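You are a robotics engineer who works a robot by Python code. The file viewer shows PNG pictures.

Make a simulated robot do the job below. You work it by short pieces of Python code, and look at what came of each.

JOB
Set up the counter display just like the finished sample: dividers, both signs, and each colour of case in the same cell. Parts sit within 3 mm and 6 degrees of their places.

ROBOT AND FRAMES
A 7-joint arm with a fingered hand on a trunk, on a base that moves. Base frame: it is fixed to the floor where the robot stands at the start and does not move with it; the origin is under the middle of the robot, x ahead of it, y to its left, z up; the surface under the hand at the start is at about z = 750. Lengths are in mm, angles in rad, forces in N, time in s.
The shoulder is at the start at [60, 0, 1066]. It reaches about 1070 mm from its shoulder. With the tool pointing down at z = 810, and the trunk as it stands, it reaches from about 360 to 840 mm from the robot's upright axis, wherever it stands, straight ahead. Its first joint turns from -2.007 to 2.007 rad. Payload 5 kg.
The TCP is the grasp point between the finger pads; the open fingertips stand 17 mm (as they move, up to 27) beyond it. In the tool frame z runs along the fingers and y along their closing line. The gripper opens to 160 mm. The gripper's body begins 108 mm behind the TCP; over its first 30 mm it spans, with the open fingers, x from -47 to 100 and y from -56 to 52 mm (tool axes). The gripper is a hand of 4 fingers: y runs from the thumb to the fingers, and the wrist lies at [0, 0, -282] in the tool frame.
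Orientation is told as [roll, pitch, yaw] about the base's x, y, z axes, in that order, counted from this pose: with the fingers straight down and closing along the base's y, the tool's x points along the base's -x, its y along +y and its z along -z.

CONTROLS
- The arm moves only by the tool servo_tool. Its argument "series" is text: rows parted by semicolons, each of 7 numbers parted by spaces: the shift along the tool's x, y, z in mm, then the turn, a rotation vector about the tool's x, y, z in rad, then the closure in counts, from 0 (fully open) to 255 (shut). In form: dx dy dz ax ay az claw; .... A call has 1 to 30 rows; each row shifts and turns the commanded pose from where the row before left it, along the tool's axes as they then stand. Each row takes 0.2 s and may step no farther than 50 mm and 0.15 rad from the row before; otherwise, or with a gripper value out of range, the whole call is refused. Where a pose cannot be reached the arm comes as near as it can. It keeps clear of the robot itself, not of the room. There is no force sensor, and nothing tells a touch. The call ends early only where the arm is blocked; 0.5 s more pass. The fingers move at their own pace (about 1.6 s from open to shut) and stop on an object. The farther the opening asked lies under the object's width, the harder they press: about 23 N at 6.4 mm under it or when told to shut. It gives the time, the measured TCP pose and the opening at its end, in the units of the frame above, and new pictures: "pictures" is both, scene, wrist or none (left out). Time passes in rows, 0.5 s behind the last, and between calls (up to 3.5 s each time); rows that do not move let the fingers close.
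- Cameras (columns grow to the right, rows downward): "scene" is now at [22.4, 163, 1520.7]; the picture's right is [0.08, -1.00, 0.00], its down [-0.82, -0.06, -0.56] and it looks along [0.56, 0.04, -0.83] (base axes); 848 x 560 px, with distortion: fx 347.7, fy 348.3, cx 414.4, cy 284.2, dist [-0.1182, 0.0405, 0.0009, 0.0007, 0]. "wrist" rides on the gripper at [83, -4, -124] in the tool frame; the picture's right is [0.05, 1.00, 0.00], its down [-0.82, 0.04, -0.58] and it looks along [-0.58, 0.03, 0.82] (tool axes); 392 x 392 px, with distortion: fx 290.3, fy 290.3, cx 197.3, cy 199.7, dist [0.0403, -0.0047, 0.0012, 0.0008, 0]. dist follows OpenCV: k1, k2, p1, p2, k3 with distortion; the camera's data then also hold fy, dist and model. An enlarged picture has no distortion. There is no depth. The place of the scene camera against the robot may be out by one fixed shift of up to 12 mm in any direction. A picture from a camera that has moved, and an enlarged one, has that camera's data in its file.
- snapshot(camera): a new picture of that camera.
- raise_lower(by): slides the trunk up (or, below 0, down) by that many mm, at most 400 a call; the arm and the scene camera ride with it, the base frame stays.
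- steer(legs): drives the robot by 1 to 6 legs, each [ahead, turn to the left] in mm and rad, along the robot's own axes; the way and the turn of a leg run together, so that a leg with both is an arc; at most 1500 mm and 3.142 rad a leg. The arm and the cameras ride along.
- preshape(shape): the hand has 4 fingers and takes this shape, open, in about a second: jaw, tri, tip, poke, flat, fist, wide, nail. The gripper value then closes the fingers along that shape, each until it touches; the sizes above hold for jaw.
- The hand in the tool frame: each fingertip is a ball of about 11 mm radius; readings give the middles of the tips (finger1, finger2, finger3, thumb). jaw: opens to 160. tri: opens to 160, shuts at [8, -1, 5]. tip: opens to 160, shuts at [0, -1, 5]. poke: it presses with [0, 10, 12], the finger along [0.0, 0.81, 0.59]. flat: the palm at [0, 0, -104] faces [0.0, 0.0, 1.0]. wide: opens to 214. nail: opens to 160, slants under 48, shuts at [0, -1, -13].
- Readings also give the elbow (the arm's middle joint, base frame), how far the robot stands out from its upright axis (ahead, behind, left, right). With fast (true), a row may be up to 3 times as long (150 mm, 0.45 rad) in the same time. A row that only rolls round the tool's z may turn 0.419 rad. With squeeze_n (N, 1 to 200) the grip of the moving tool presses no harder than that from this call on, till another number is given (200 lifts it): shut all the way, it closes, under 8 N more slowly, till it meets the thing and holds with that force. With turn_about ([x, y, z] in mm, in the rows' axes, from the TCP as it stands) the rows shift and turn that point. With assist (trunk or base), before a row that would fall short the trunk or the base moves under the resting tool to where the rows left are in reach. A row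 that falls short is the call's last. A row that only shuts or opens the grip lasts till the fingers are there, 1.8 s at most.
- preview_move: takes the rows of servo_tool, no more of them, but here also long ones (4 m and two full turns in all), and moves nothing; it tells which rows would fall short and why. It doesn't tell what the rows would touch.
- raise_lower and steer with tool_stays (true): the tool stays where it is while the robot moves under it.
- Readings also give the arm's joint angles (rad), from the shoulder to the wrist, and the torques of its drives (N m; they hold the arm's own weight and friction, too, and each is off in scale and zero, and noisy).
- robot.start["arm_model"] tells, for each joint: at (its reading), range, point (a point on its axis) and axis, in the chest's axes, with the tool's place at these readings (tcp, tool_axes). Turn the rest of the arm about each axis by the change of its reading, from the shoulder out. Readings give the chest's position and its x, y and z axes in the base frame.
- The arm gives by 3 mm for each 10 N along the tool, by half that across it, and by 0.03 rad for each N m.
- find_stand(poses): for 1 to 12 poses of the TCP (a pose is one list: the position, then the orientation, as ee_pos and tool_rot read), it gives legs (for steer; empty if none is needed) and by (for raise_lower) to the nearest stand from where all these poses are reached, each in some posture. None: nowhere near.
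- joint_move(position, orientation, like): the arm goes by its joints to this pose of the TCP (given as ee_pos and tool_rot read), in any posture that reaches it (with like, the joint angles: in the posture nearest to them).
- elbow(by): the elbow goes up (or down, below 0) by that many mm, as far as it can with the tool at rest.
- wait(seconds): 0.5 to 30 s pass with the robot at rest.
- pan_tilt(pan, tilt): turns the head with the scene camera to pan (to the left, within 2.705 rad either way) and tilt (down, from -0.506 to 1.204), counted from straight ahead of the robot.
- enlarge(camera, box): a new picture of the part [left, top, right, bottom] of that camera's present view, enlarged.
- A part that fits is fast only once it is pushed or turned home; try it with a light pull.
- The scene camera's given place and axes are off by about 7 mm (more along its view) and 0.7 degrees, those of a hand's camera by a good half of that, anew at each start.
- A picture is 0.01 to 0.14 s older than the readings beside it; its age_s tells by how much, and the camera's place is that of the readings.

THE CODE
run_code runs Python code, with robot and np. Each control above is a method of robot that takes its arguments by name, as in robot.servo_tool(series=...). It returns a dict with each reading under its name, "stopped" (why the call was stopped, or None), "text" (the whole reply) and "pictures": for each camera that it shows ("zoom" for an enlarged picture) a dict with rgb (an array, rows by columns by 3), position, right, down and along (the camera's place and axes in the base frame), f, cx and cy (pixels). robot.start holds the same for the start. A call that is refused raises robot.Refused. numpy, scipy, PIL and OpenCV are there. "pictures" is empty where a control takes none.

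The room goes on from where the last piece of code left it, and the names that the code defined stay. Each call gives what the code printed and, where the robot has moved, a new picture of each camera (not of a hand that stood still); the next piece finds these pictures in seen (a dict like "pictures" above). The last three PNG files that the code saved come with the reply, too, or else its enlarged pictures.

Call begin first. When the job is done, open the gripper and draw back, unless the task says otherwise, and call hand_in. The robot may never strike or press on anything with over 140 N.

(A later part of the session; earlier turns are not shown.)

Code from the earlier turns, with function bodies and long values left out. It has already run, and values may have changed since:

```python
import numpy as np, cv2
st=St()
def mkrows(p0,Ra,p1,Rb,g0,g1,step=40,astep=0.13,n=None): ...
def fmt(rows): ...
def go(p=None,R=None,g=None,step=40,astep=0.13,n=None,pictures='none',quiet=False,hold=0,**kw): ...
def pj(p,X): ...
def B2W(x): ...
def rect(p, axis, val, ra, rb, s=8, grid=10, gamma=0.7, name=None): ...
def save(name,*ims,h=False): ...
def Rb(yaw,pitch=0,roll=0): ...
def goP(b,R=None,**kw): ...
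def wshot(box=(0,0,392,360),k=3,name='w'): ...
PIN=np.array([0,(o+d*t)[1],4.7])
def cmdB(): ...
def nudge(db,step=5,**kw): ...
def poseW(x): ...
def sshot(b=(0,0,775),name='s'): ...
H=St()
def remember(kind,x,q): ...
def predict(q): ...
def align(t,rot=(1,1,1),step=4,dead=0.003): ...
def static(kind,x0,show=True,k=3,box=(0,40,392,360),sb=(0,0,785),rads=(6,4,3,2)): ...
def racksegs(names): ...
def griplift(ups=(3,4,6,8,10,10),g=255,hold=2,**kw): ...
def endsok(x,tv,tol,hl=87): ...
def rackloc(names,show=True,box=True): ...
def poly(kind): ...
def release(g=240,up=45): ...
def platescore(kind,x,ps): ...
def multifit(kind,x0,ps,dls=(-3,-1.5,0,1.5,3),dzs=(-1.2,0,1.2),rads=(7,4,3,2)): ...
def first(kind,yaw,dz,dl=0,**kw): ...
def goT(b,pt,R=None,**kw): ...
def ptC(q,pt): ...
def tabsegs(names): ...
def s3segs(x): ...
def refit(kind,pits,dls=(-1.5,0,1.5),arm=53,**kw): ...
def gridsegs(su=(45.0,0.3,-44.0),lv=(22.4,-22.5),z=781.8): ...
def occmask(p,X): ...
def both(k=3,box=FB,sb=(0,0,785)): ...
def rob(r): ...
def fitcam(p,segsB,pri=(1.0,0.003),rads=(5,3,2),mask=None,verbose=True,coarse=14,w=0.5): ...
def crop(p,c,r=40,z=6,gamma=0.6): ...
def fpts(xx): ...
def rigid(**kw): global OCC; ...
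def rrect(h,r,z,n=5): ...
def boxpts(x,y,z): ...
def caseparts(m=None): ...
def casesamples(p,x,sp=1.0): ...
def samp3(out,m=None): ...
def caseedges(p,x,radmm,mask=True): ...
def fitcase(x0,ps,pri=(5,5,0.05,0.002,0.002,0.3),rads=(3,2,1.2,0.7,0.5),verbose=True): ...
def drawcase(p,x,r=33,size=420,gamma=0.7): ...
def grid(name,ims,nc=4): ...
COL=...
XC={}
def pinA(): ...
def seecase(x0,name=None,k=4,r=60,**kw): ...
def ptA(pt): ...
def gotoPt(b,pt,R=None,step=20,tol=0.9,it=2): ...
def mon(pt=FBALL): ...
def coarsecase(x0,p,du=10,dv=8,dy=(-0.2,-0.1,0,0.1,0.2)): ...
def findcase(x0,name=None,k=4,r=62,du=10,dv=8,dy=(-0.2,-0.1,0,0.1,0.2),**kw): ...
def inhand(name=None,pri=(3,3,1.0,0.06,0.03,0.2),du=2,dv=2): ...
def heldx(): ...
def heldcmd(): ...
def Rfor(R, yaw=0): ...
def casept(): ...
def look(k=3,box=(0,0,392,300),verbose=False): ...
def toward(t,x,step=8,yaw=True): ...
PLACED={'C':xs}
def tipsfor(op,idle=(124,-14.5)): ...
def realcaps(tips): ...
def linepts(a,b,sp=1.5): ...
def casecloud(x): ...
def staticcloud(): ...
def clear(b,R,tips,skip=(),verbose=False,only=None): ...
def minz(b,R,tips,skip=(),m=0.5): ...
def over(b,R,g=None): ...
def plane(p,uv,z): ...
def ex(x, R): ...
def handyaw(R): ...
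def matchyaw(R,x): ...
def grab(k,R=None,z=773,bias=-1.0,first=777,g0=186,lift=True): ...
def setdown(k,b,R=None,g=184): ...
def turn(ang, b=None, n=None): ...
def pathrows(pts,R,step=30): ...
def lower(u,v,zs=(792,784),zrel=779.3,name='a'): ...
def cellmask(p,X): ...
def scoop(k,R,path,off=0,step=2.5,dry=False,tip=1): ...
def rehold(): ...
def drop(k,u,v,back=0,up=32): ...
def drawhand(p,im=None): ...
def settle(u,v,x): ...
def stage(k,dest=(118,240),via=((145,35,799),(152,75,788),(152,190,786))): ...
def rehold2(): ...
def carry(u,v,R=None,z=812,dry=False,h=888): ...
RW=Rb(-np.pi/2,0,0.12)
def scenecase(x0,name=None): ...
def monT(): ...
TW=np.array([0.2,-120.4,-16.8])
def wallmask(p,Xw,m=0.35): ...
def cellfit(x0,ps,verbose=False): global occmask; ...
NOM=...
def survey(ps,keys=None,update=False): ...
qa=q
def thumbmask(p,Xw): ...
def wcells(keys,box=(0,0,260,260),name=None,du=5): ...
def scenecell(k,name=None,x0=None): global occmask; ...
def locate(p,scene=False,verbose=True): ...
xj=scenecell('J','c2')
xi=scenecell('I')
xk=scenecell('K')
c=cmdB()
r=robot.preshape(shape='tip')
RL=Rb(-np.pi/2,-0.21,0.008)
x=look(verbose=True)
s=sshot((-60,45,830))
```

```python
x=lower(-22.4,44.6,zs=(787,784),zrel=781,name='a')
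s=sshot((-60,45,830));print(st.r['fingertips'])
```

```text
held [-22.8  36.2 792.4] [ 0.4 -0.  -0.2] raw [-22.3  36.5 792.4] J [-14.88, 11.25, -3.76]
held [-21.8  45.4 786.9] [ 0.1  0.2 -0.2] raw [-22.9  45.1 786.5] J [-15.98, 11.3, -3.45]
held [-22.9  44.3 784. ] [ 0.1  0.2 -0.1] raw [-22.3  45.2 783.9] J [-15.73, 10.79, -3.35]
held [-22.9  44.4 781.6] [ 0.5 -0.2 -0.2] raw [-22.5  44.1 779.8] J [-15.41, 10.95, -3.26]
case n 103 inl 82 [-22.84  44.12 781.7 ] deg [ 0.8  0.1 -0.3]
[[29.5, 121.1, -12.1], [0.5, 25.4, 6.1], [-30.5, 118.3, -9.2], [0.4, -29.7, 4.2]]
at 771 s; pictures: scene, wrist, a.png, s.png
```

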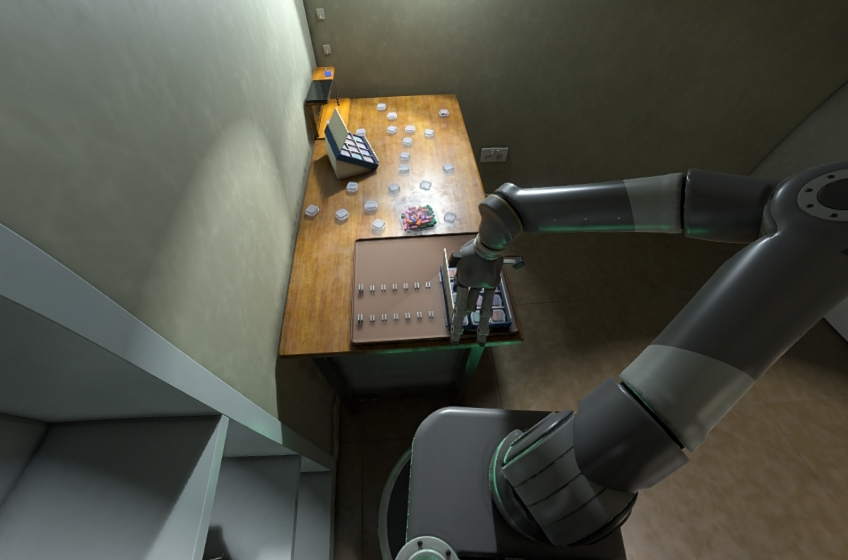

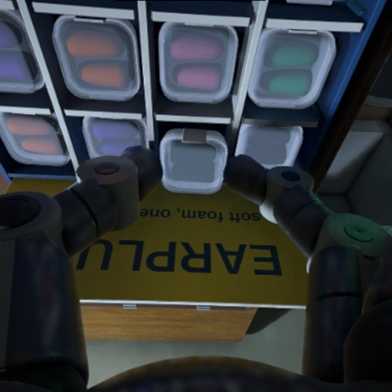

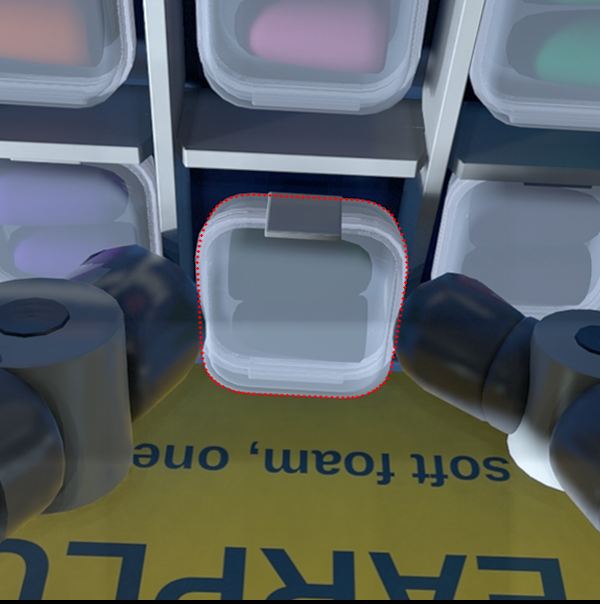

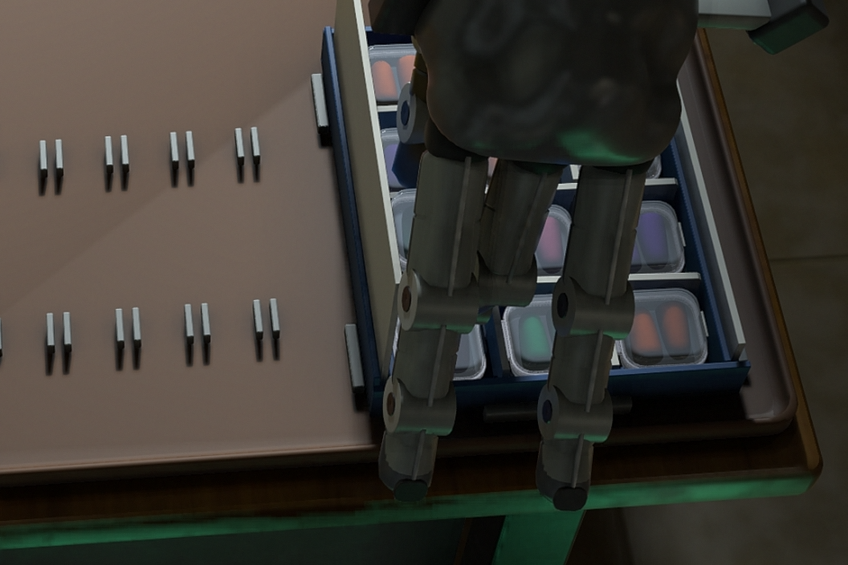

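```python
nudge([0.3,0.4,-1.0]);x=look();x=settle(-22.4,44.7,x)
go(g=190,hold=2,quiet=True);print(st.r['opening'])
nudge([0,0,8],8);nudge([0,-12,26],14)
p=wshot((0,0,392,300),3);q=locate(p)
for k in 'LDA':
    x=cellfit(coarsecase(np.r_[NOM[k],762.8,0,0,0],q,5,4,(-.1,-.05,0,.05,.1)),[q]);PLACED[k]=x;print(k,x[:2].round(1),np.degrees(x[5]).round(1),H.inl)
XC.pop('L');save('a',drawcase(q,PLACED['L'],r=70,size=700))
```

```text
held [-22.   45.4 780.1] [ 0.2  0.3 -0.1] raw [-21.9  45.8 780.4] J [-16.27, 11.56, -2.98]
40.1
(0, 0) fitcam n 267 / 481 inl 183 med 0.57 d [ 0.42  0.06 -0.02] [ 2.08  2.17 -4.06]
L [-22.1  44.7] 0.1 93
D [-66.3  44.1] -0.1 66
A [21.3 44.2] -0.9 49
at 774 s; pictures: scene, wrist, a.png
```

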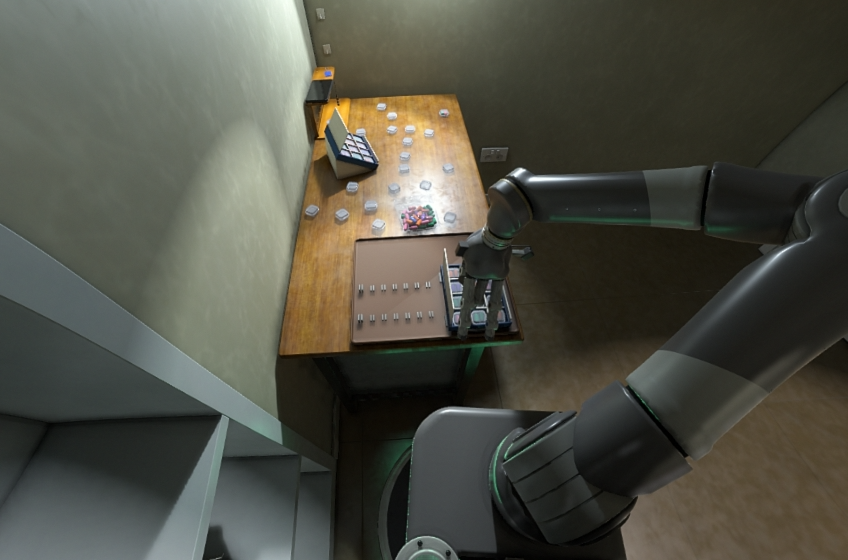

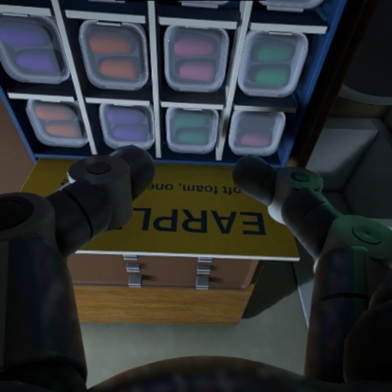

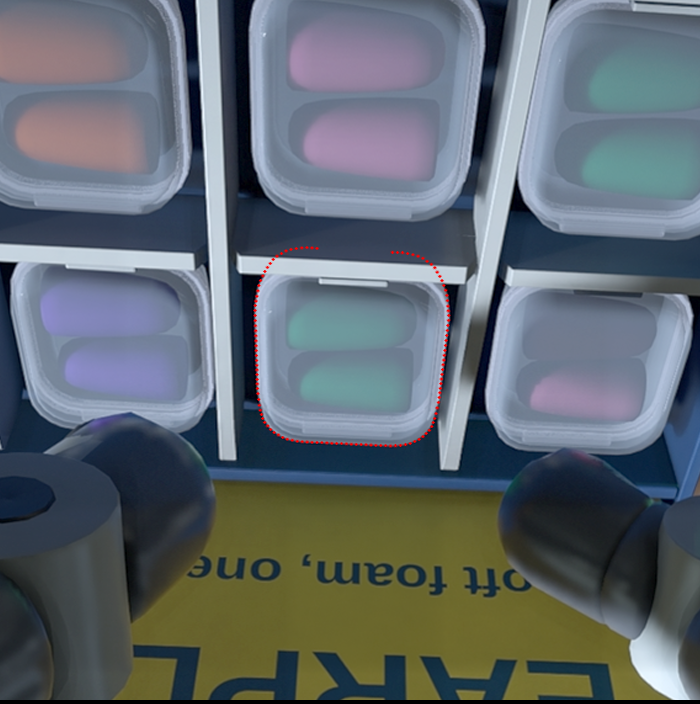

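```python
c=cmdB();goP([c[0],c[1]-15,925],step=30,quiet=True)
go(g=0,hold=1,quiet=True,squeeze_n=200)
Rv=Rb(np.pi/2,0.35,0.0);print(robot.preview_move(series=fmt(mkrows(st.p,st.R,B2W([0,-30,925])-Rv@PIN,Rv,0,0)))['text'][:25])
goP([0,-30,925],Rv,quiet=True)
p=wshot((40,30,360,330),4);p['_M']=np.zeros(p['rgb'].shape[:2],np.uint8);q=locate(p);qf1=q
def survey2(q):
    out={};im=(255*(q['rgb']/255.)**0.6).astype(np.uint8).copy()
    for k in NOM:
        x=cellfit(coarsecase(np.r_[NOM[k],762.8,0,0,0],q,5,4,(-.1,-.05,0,.05,.1)),[q]);out[k]=x;d=x[:2]-NOM[k]
        print(k,COL[k],x[:2].round(1),'off',d.round(1),round(np.hypot(*d),1),'yaw',np.degrees(x[5]).round(1),'inl',H.inl)
        c,R=poseW(x);X,T=samp3(casesamples(q,x))
        for u in pj(q,X@R.T+c): cv2.circle(im,tuple((u*16).astype(int)),12,(255,0,0),-1,cv2.LINE_AA,4)
    return out,im
o1,im=survey2(q);save('a',im)
```

```text
every row is in reach
fin
(-2.5, 0) fitcam n 433 / 520 inl 323 med 0.64 d [-1.15  0.64 -0.36] [ 0.15 -1.99 -0.19]
D pink [-66.4  44.4] off [ 0.9 -0.6] 1.1 yaw -0.4 inl 78
L green [-22.1  44.8] off [ 0.3 -0.2] 0.4 yaw -0.5 inl 77
A purple [21.4 44.3] off [-1.  -0.7] 1.2 yaw -0.1 inl 80
F orange [66.7 44.5] off [-0.6 -0.5] 0.8 yaw -1.1 inl 57
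E green [-66.   -0.8] off [ 1.3 -0.8] 1.5 yaw -0.2 inl 84
C pink [-22.6  -1.6] off [-0.2 -1.6] 1.6 yaw -0.4 inl 87
H orange [22.7 -0.4] off [ 0.2 -0.4] 0.5 yaw -0.8 inl 124
G purple [68.  -1.4] off [ 0.7 -1.4] 1.6 yaw -0.2 inl 109
B orange [-64.9 -46.2] off [ 2.4 -1.2] 2.7 yaw -0.8 inl 62
I purple [-24.  -45.9] off [-1.5 -0.9] 1.8 yaw -0.8 inl 132
K pink [ 23.  -45.4] off [ 0.5 -0.4] 0.7 yaw 0.6 inl 123
J green [ 66.9 -45.2] off [-0.4 -0.2] 0.5 yaw 0.1 inl 129
at 779 s; pictures: scene, wrist, a.png
```

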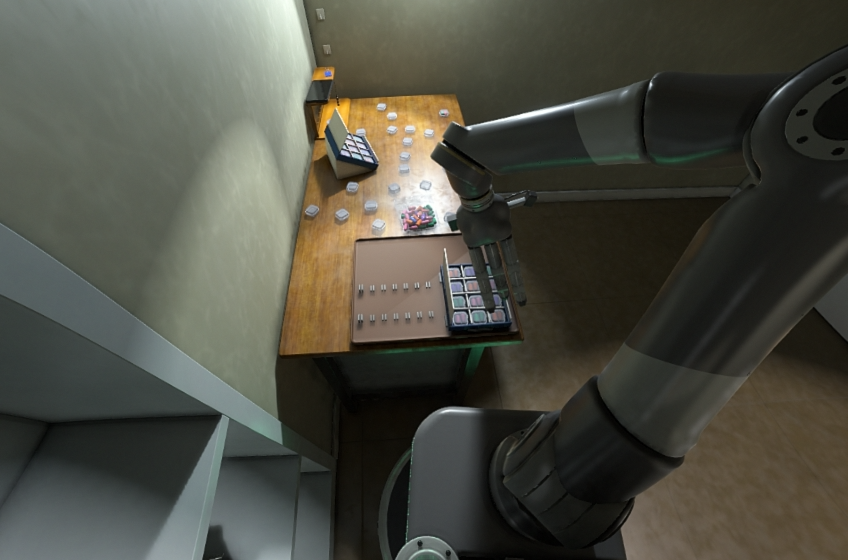

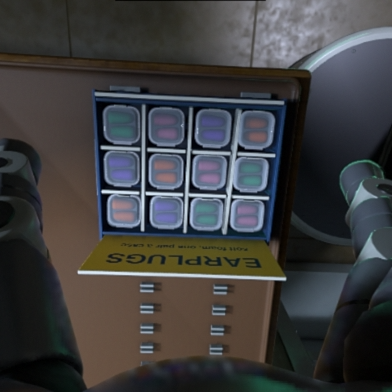

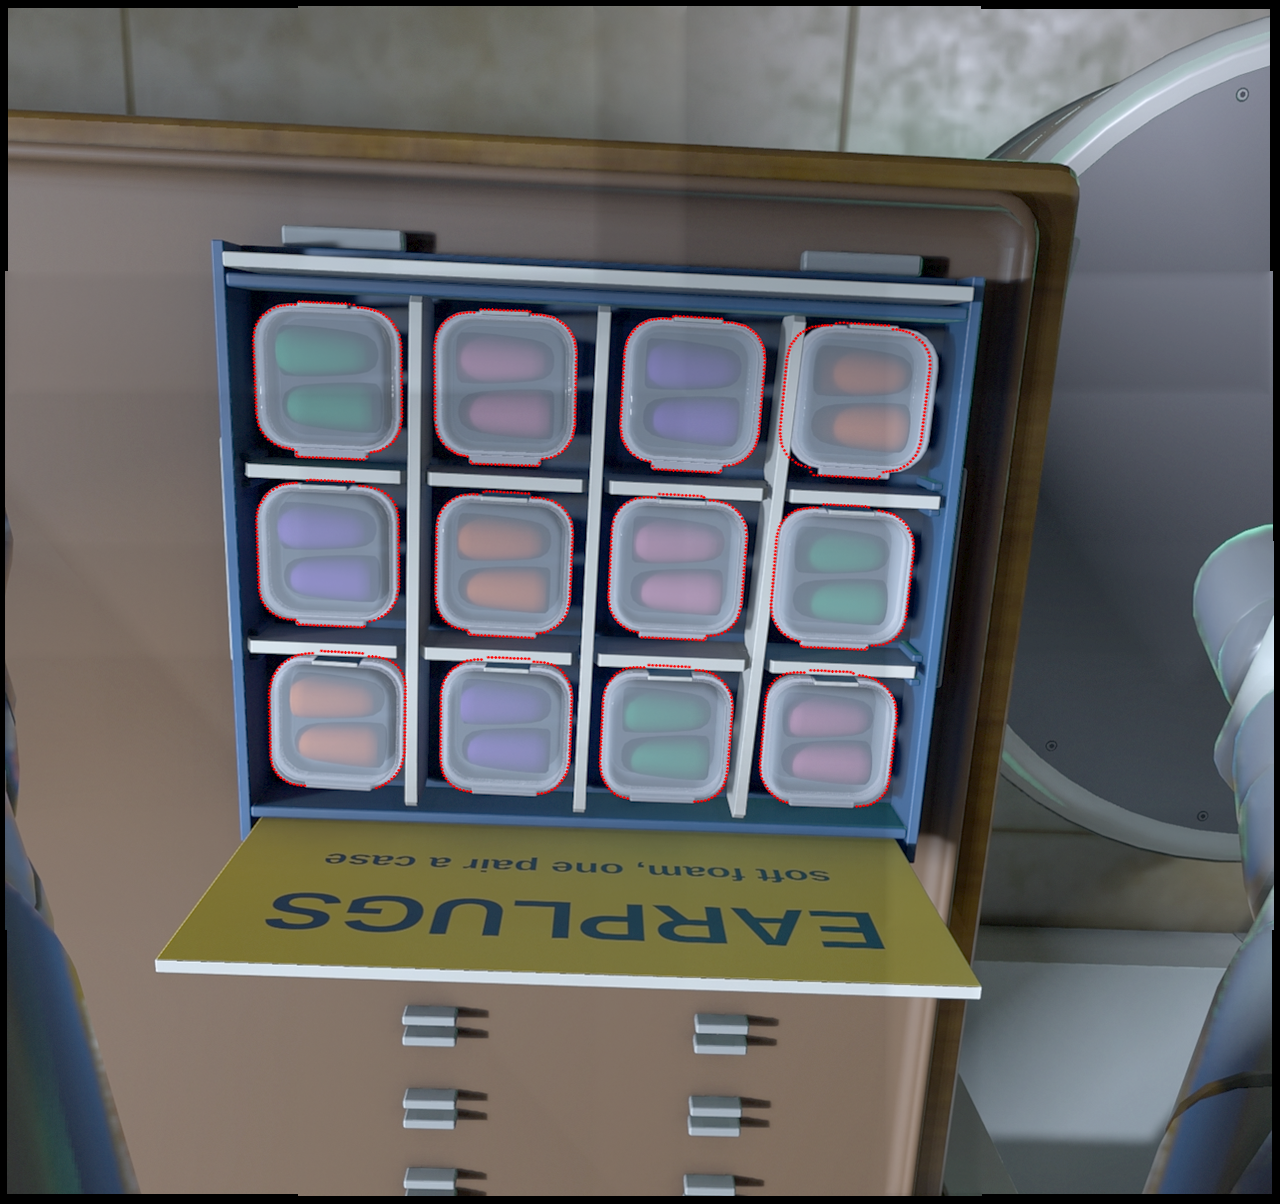

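```python
goP([-60,-25,895],quiet=True)
p=wshot((0,30,330,330),4);p['_M']=np.zeros(p['rgb'].shape[:2],np.uint8);q=locate(p);qf2=q
o2,im=survey2(q);save('a',im)
r1=rect(q,'z',781.8,(-95,95),(-80,80),6,name='r') if False else None
```

```text
(0, -2.5) fitcam n 405 / 520 inl 285 med 0.63 d [0.85 2.05 0.09] [-0.34  2.61 -1.38]
D pink [-66.6  44.5] off [ 0.7 -0.5] 0.9 yaw -0.1 inl 81
L green [-22.2  44.8] off [ 0.2 -0.2] 0.3 yaw 0.4 inl 78
A purple [21.3 44.3] off [-1.2 -0.7] 1.3 yaw -0.7 inl 50
F orange [65.5 44.1] off [-1.8 -0.9] 2.0 yaw 5.1 inl 33
E green [-66.1  -0.7] off [ 1.2 -0.7] 1.4 yaw -0.5 inl 108
C pink [-22.7  -1.6] off [-0.3 -1.6] 1.6 yaw -0.5 inl 116
H orange [22.5 -0.4] off [ 0.1 -0.4] 0.4 yaw -1.1 inl 103
G purple [65.8 -1.4] off [-1.5 -1.4] 2.0 yaw 0.7 inl 38
B orange [-67.  -46.2] off [ 0.3 -1.2] 1.2 yaw -0.7 inl 137
I purple [-24.  -45.9] off [-1.5 -0.9] 1.7 yaw -0.8 inl 134
K pink [ 22.8 -45.4] off [ 0.3 -0.4] 0.5 yaw 0.4 inl 108
J green [ 66.8 -45.1] off [-0.5 -0.1] 0.5 yaw 0.2 inl 114
at 780 s; pictures: scene, wrist, a.png
```

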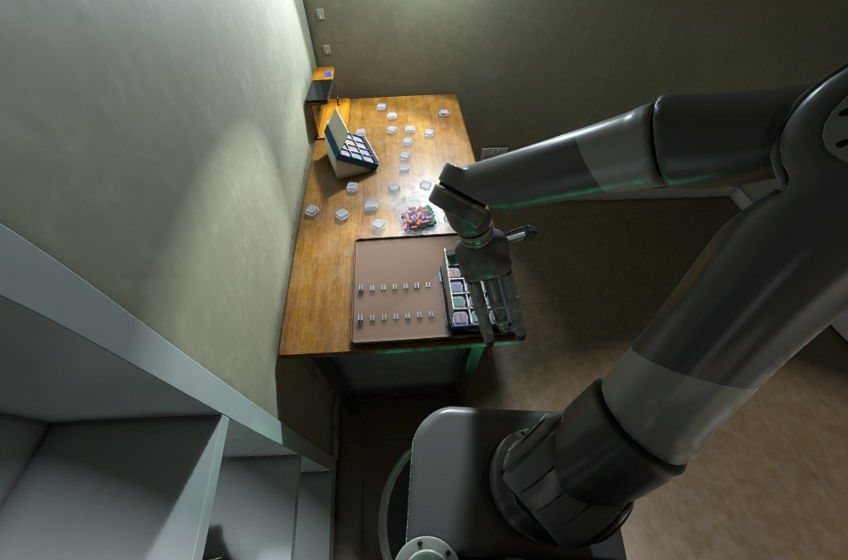

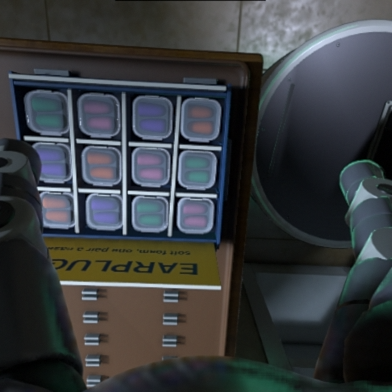

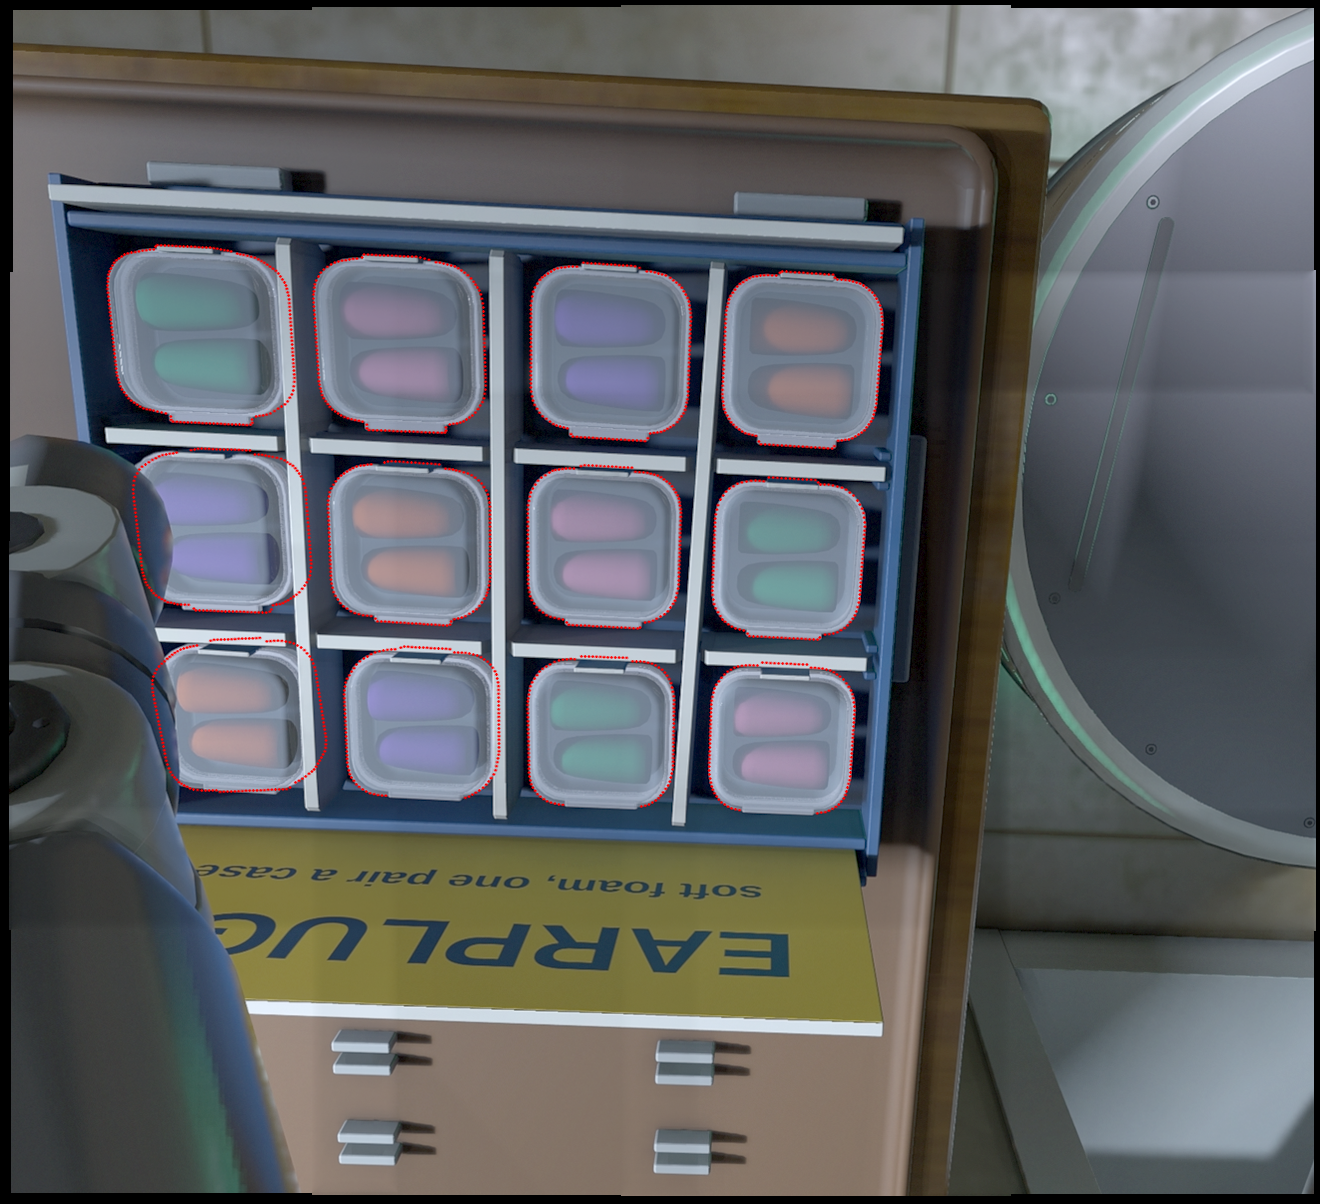

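```python
s=locate(sshot((0,0,800)),True)
def plate_top(u0,u1,v0,v1,z): return [([u0,v0,z],[u1,v0,z]),([u0,v1,z],[u1,v1,z]),([u0,v0,z],[u0,v1,z]),([u1,v0,z],[u1,v1,z])]
T=plate_top(-85.4,85.4,69.5,72.5,857)+plate_top(-85.5,85.5,-72.5,-69.5,792.4)
for u in (-44.9,0,44.9): T+=plate_top(u-1.5,u+1.5,-64,64,781.8)
for v in (-22.5,22.5): T+=plate_top(-86,86,v-1.5,v+1.5,781.8)
def drawT(p,z=1):
    im=cv2.resize((255*(p['rgb']/255.)**0.6).astype(np.uint8),None,fx=z,fy=z,interpolation=cv2.INTER_CUBIC)
    for a,b in T:
        for u in pj(p,B2W(linepts(a,b,2.5))): cv2.circle(im,tuple((((u+0.5)*z-0.5)*16).astype(int)),14,(255,0,0),-1,cv2.LINE_AA,4)
    return im
save('a',drawT(qf1)[200:1050,120:1050]);save('b',drawT(qf2)[150:1080,20:980])
```

```text
fitcam n 363 / 511 inl 270 med 0.7 d [-0.53  0.45 -1.24] [-0.17  0.08 -0.41]
at 780 s; pictures: s.png, a.png, b.png
```

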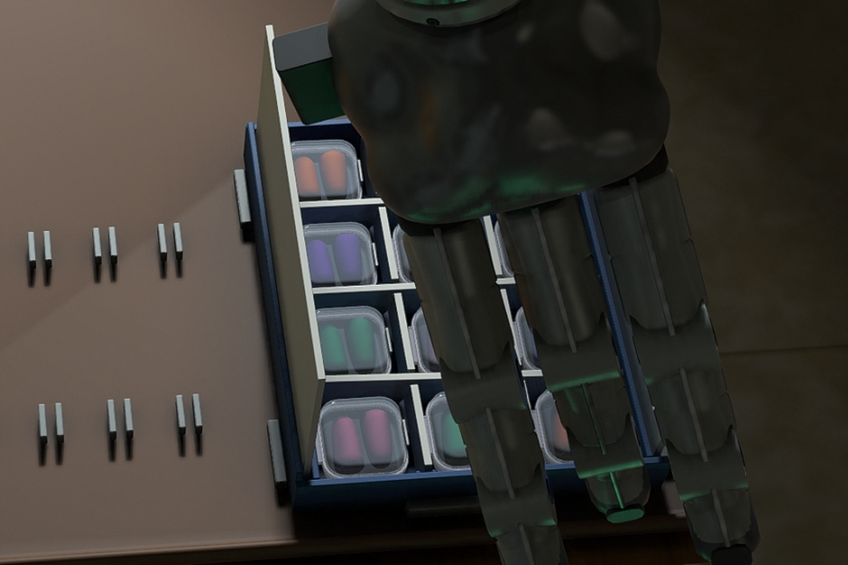

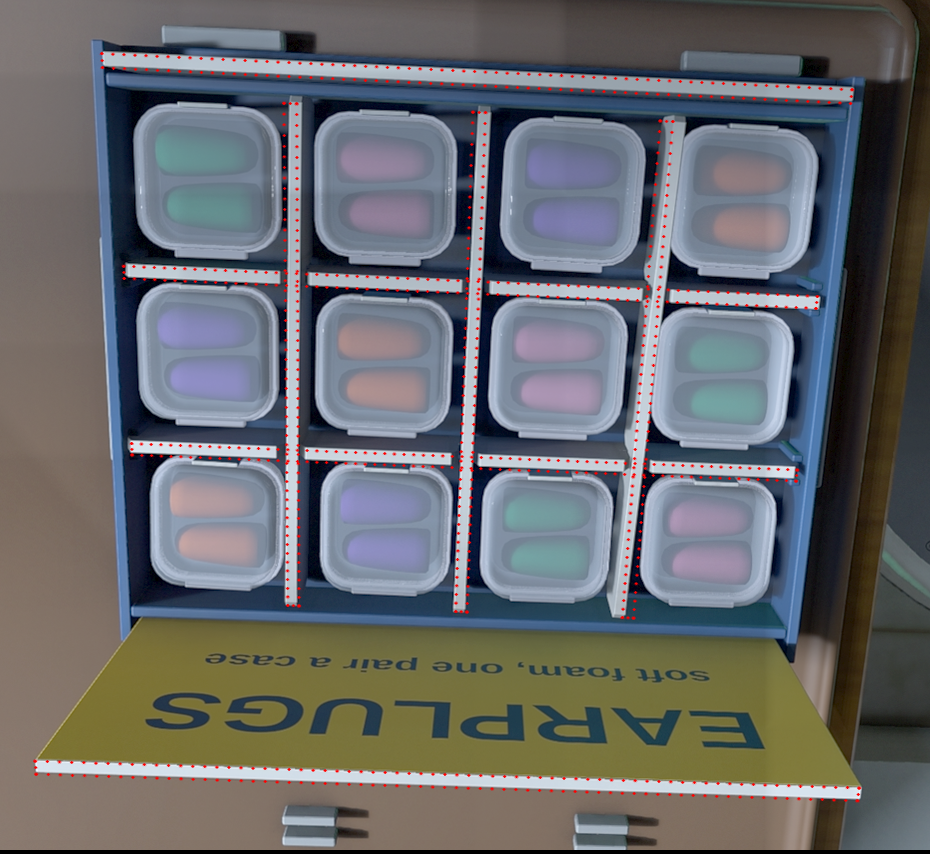

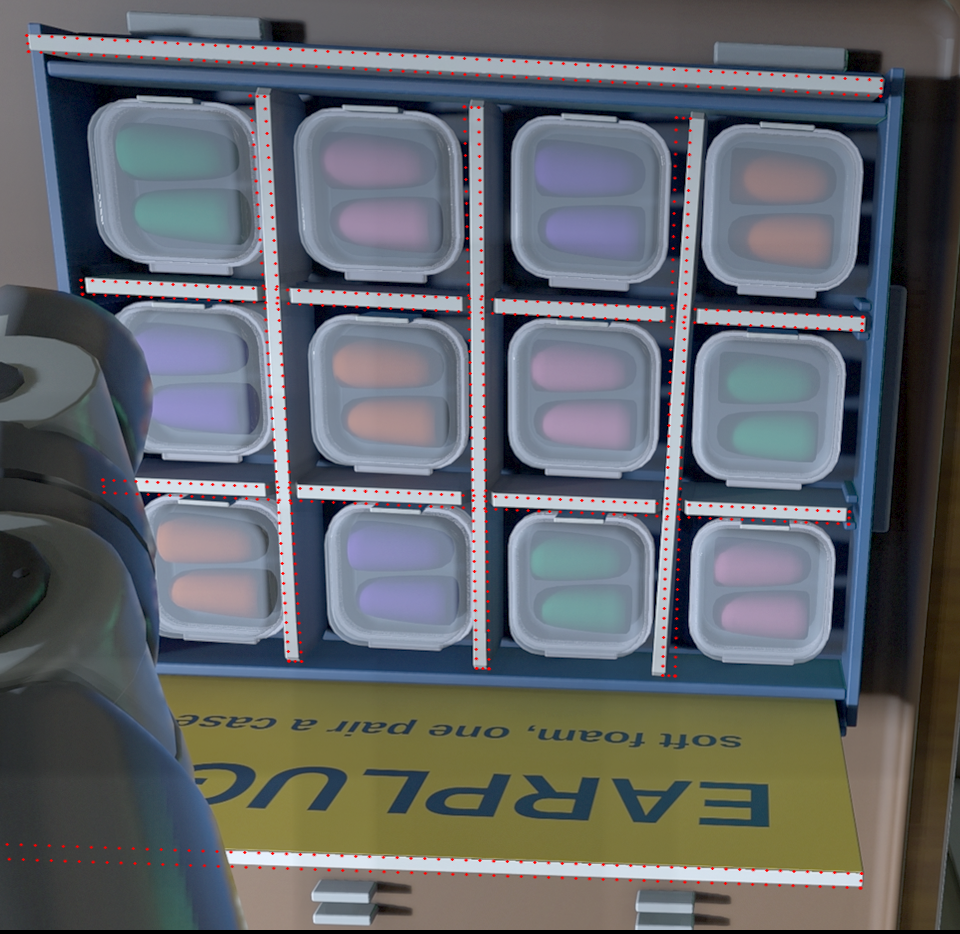

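```python
def divline(q,u0,vs=(-58,-50,-40,-32,-10,0,10,32,40,50,58),z=781.8):
    out=[]
    for v in vs:
        t=np.arange(-6,6.01,0.1);prof=[]
        for dv in (-1.5,0,1.5):
            uv=pj(q,B2W(np.c_[u0+t,np.full_like(t,v+dv),np.full_like(t,z)])).astype(np.float32)
            prof.append(cv2.remap(q['rgb'].astype(np.float32),uv[None,:,0],uv[None,:,1],cv2.INTER_LINEAR)[0,:,0])
        pr=np.mean(prof,0);g=np.gradient(cv2.GaussianBlur(pr[None],(0,0),1.5)[0]);w=28
        sc=g[:-w]-g[w:];j=sc.argmax();out.append(u0+t[j]+w*0.05)
    return np.array(vs),np.array(out)
for nm,qq in (('qf1',qf1),('qf2',qf2),('qa',qa)):
  for u0 in (-44.9,0,44.9):
    v,u=divline(qq,u0,vs=(-58,-50,-40,-32,-10,0,10) if nm=='qa' else (-58,-50,-40,-32,-10,0,10,32,40,50,58));k=np.polyfit(v,u,1);print(nm,u0,(u-u0).round(1),'mid',round(k[1]-u0,2),'yaw',np.degrees(-k[0]).round(2))
rect(qf2,2,781.8,(-70,-20),(-75,75),6,name='r')
```

```text
qf1 -44.9 [-2.7 -2.4 -2.  -1.7 -0.6 -0.2  0.1  1.1  1.4  1.9  2.1] mid -0.27 yaw -2.42
qf1 0 [-1.1 -1.  -0.8 -0.7 -0.4 -0.2 -0.1  0.2  0.4  0.5  0.6] mid -0.24 yaw -0.85
qf1 44.9 [-1.1 -0.9 -0.8 -0.7 -0.3 -0.2 -0.   0.3  0.3  0.5  0.6] mid -0.21 yaw -0.83
qf2 -44.9 [-2.6 -2.2 -1.8 -1.5 -0.5 -0.1  0.3  1.3  1.6  2.1  2.4] mid -0.09 yaw -2.46
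qf2 0 [-0.9 -0.8 -0.6 -0.5 -0.2 -0.   0.1  0.3  0.5  0.6  0.7] mid -0.07 yaw -0.79
qf2 44.9 [-1.  -0.9 -0.7 -0.6 -0.2 -0.1  0.1  0.4  0.5  0.7  0.8] mid -0.09 yaw -0.89
qa -44.9 [-2.9 -2.4 -1.9 -1.6 -0.6 -0.1  0.3] mid -0.12 yaw -2.65
qa 0 [-0.9 -0.8 -0.6 -0.5 -0.2 -0.1  0.1] mid -0.06 yaw -0.82
qa 44.9 [-0.7 -0.6 -0.5 -0.4 -0.1 -0.   0.2] mid 0.03 yaw -0.74
at 780 s; pictures: r.png
```

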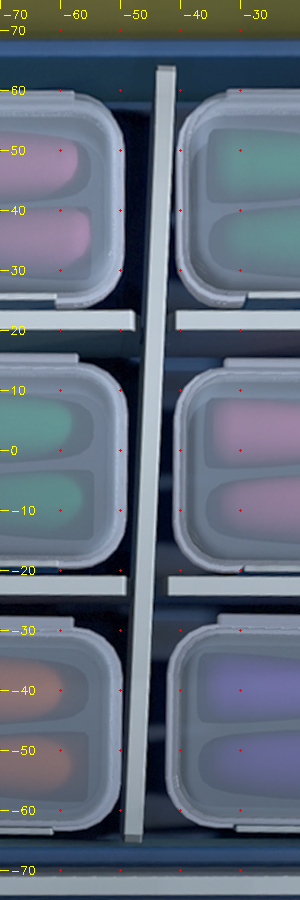

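```python
goP([-20,-45,935],quiet=True);goP([60,-45,935],Rb(np.pi/2,0,0.03),quiet=True)
turn(-np.pi)
r=robot.preshape(shape='wide');st.r=r;st.g=0
H.aerr=np.array([-1.5,4,-3.5])
goT([-47,-52,880],TW,RW,step=30,quiet=True)
gotoPt([-47.5,-48,803],TW,step=25)
def sdiv(name=None):
    s=locate(sshot((-30,-20,785)),True,verbose=False);H.s=s
    v,u=divline(s,-44.9,vs=(-30,-10,0,10,32,40,50,58));k=np.polyfit(v,u,1);print((u+44.9).round(1),'mid',round(k[1]+44.9,2),'yaw',np.degrees(-k[0]).round(2))
    if name: rect(s,2,781.8,(-90,0),(-75,75),5,name=name)
    return np.degrees(-k[0])
sdiv('r');monT()
```

```text
every row is in reach
fingertips at the last pose, as now bent (base frame): [[675.0, 71.0, 955.0], [647.0, 37.0, 932.0], [684.0, 11.0, 955.0], [464.0, 14.0, 928.0]]
 t 787.3 pos [557.1  23.5 936. ] rpy [0.04, 0.003, -1.448] open 159.4 err [-2.76  1.5  -3.69] aerr [  4. -10.  -7.]
[0.749, 0.459, 0.969, 1.929, -0.763, 1.115, 0.007] [3.316, -3.142]
at [-47.  -47.4 803.3] aerr [-1.4  6.  -3.2]
[ 1.7 -0.2  0.1  0.7  1.4  1.9  2.2  2.6] mid 0.9 yaw -1.22
cmd [-45.6 -53.4 806.5] act [-45.5 -47.1 801.4] th [   0.  -119.9  -15.2] [-18.71, 6.1, -6.72, 0.04, -0.25, 0.24]
at 791 s; pictures: scene, wrist, s.png, r.png
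```

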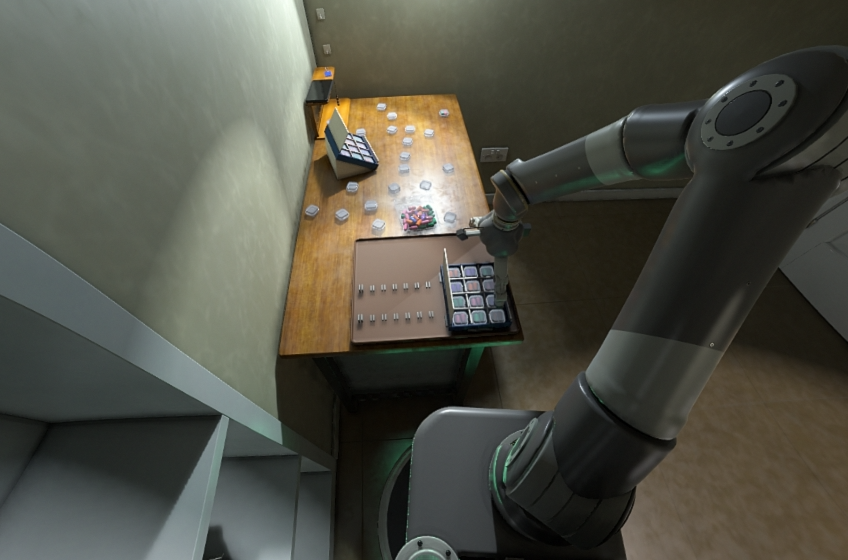

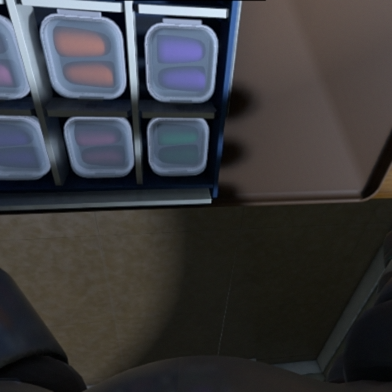

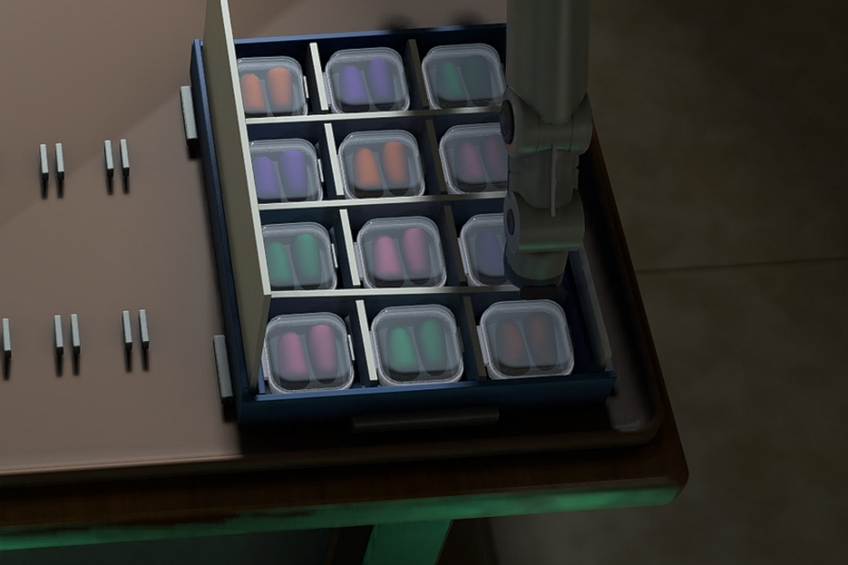

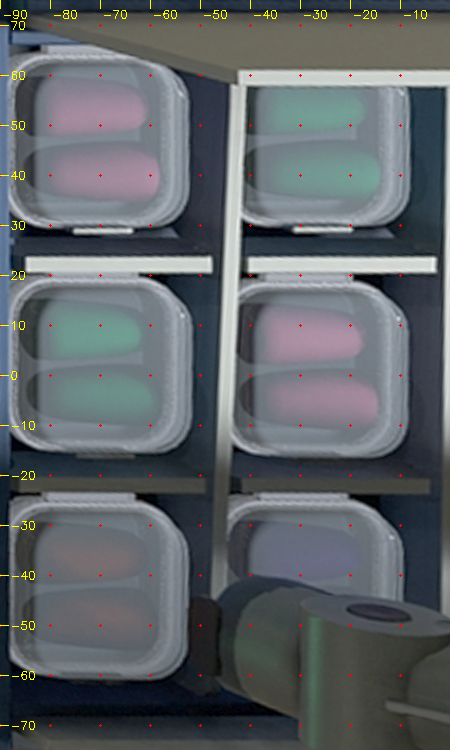

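```python
def sdiv(name=None):
    s=locate(sshot((-30,-20,785)),True,verbose=False);H.s=s
    v,u=divline(s,-44.9,vs=(-12,-5,0,10,32,40,50));k=np.polyfit(v,u,1);print((u+44.9).round(1),'mid',round(k[1]+44.9,2),'yaw',np.degrees(-k[0]).round(2))
    if name: rect(s,2,781.8,(-90,0),(-75,75),5,name=name)
    return np.degrees(-k[0])
y=sdiv()
nudge([-2,0,-6],3);monT()
for dz in (-2.5,-1.5,-1.5): nudge([0,0,dz]);monT()
y=sdiv()
for i in range(4):
    nudge([1.2,0,0]);monT();y=sdiv('r')
    if y>-0.9: break
```

```text
[-0.3  0.1  0.1  0.7  1.4  1.9  2.2] mid 0.21 yaw -2.3
cmd [-47.6 -53.4 800.5] act [-48.5 -47.9 793.5] th [   0.  -119.9  -15.2] [-19.73, 6.02, -6.21, -0.05, -0.23, 0.25]
cmd [-47.6 -53.4 798. ] act [-49.  -49.3 791.9] th [   0.  -119.9  -15.2] [-19.31, 6.18, -6.55, 0.06, -0.08, 0.15]
cmd [-47.6 -53.4 796.5] act [-48.9 -49.2 791.2] th [   0.  -119.9  -15.2] [-18.81, 6.53, -6.27, 0.01, -0.17, 0.18]
cmd [-47.6 -53.4 795. ] act [-50.3 -48.8 789.9] th [   0.  -119.9  -15.2] [-18.0, 5.92, -5.95, 0.06, -0.2, 0.23]
[-0.3 -0.1  0.2  0.8  1.8  2.1  2.7] mid 0.23 yaw -2.79
cmd [-46.4 -53.4 795. ] act [-48.5 -48.2 790.6] th [   0.  -119.9  -15.2] [-18.58, 6.05, -5.96, -0.11, -0.43, 0.19]
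[-0.3  0.1  0.4  0.7  1.7  2.   2.6] mid 0.3 yaw -2.55
cmd [-45.2 -53.4 795. ] act [-47.9 -48.3 792.2] th [  -0.2 -120.1  -16.7] [-18.31, 6.21, -6.52, -0.05, -0.43, 0.19]
[0.1 0.4 0.5 1.  1.8 2.2 2.6] mid 0.57 yaw -2.31
cmd [-44.  -53.4 795. ] act [-46.1 -47.6 792.7] th [   0.4 -120.3  -17.6] [-17.61, 6.44, -6.23, 0.04, -0.55, 0.26]
[0.7 0.9 0.9 1.2 1.9 2.2 2.5] mid 0.99 yaw -1.7
cmd [-42.8 -53.4 795. ] act [-47.4 -48.3 790.8] th [   0.1 -120.7  -15.6] [-18.78, 5.95, -5.79, -0.18, -0.87, 0.31]
[1.5 1.5 1.5 1.7 1.9 2.  2.2] mid 1.57 yaw -0.66
at 796 s; pictures: scene, wrist, s.png, r.png
```

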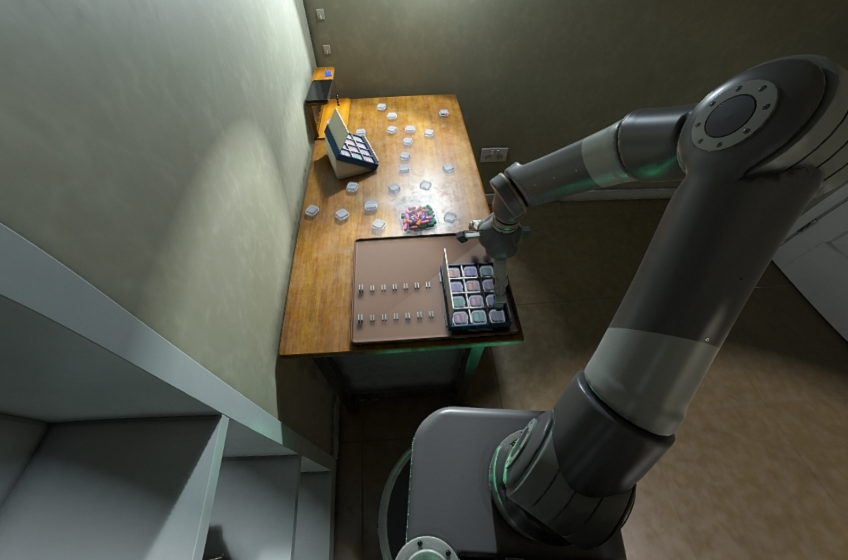

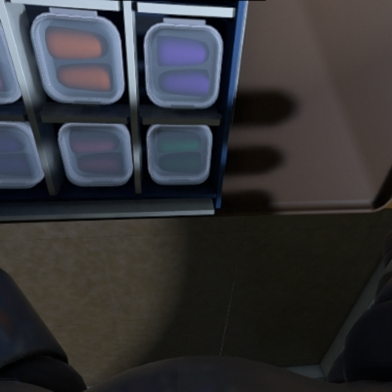

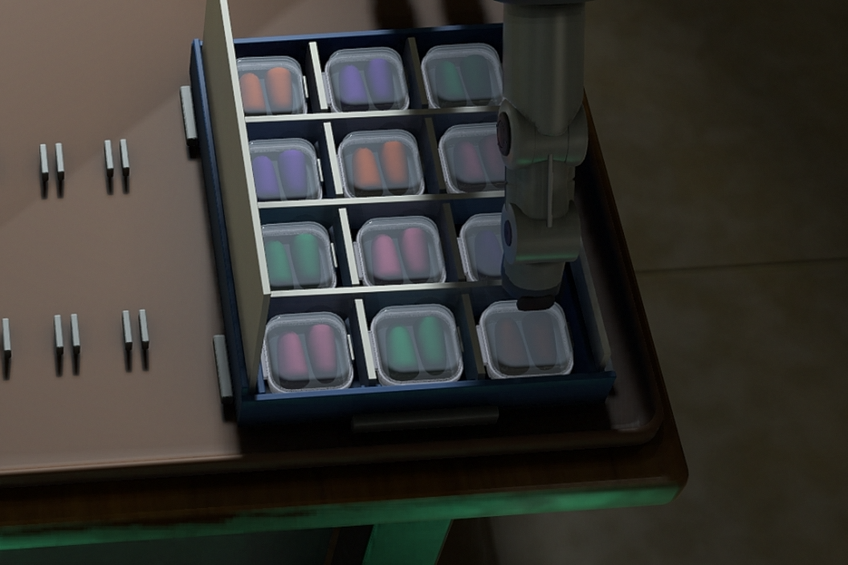

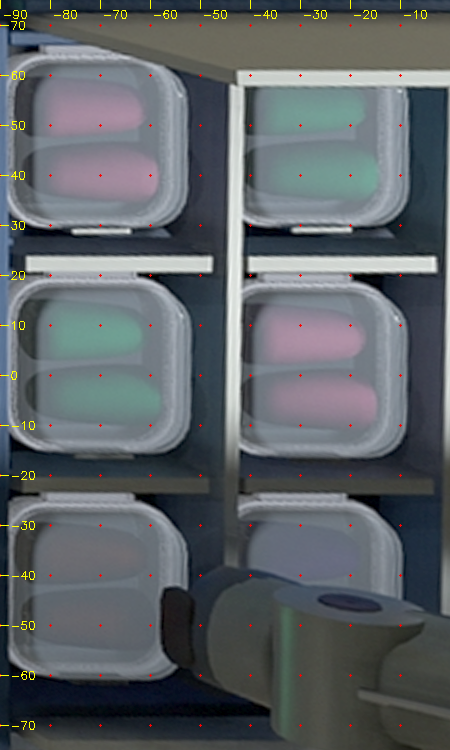

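```python
nudge([0,0,30],30);nudge([0,0,40],30);sdiv()
goP([-10,-20,935],quiet=True)
goP([-25,-25,915],Rb(-np.pi/2,0.42,0.0),quiet=True)
p=wshot((30,30,370,330),4);p['_M']=np.zeros(p['rgb'].shape[:2],np.uint8);q=locate(p);qf3=q
o3,im=survey2(q)
for u0 in (-44.9,0,44.9):
    v,u=divline(q,u0);k=np.polyfit(v,u,1);print(u0,(u-u0).round(1),'mid',round(k[1]-u0,2),'yaw',np.degrees(-k[0]).round(2))
q2=dict(q);q2['rgb']=(255*(im/255.)**(1/0.6)).astype(np.uint8);save('a',drawT(q2))
```

```text
[1.2 1.3 1.3 1.3 1.4 1.5 1.6] mid 1.28 yaw -0.31
(0, 2.5) fitcam n 474 / 520 inl 322 med 0.6 d [-1.27  0.79 -0.31] [-4.11 -0.89 -1.31]
D pink [-66.5  44.9] off [ 0.8 -0.1] 0.8 yaw -0.2 inl 131
L green [-22.2  45.2] off [0.2 0.2] 0.3 yaw -0.1 inl 132
A purple [21.3 44.6] off [-1.2 -0.4] 1.2 yaw -0.9 inl 131
F orange [66.5 44.7] off [-0.8 -0.3] 0.9 yaw -1.9 inl 107
E green [-66.2  -0.4] off [ 1.1 -0.4] 1.2 yaw -0.4 inl 122
C pink [-22.7  -1.3] off [-0.2 -1.3] 1.3 yaw -0.1 inl 127
H orange [22.5 -0.1] off [ 0.1 -0.1] 0.1 yaw -0.6 inl 129
G purple [66.8 -1.1] off [-0.5 -1.1] 1.2 yaw 0.1 inl 68
B orange [-67.1 -45.9] off [ 0.2 -0.9] 1.0 yaw -0.9 inl 121
I purple [-23.9 -45.7] off [-1.4 -0.7] 1.6 yaw -0.7 inl 112
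K pink [ 22.8 -45.2] off [ 0.4 -0.2] 0.4 yaw 0.6 inl 119
J green [ 66.9 -45. ] off [-0.4 -0. ] 0.4 yaw 0.5 inl 95
-44.9 [0.9 1.  1.  1.1 1.2 1.3 1.4 1.6 1.6 1.7 1.7] mid 1.32 yaw -0.41
0 [-0.3 -0.1 -0.   0.2  0.6  0.7  0.9  1.2  1.4  1.5  1.7] mid 0.71 yaw -0.96
44.9 [-0.3 -0.1 -0.   0.2  0.6  0.8  1.   1.4  1.6  1.7  1.9] mid 0.8 yaw -1.08
at 800 s; pictures: scene, wrist, s.png, a.png
```

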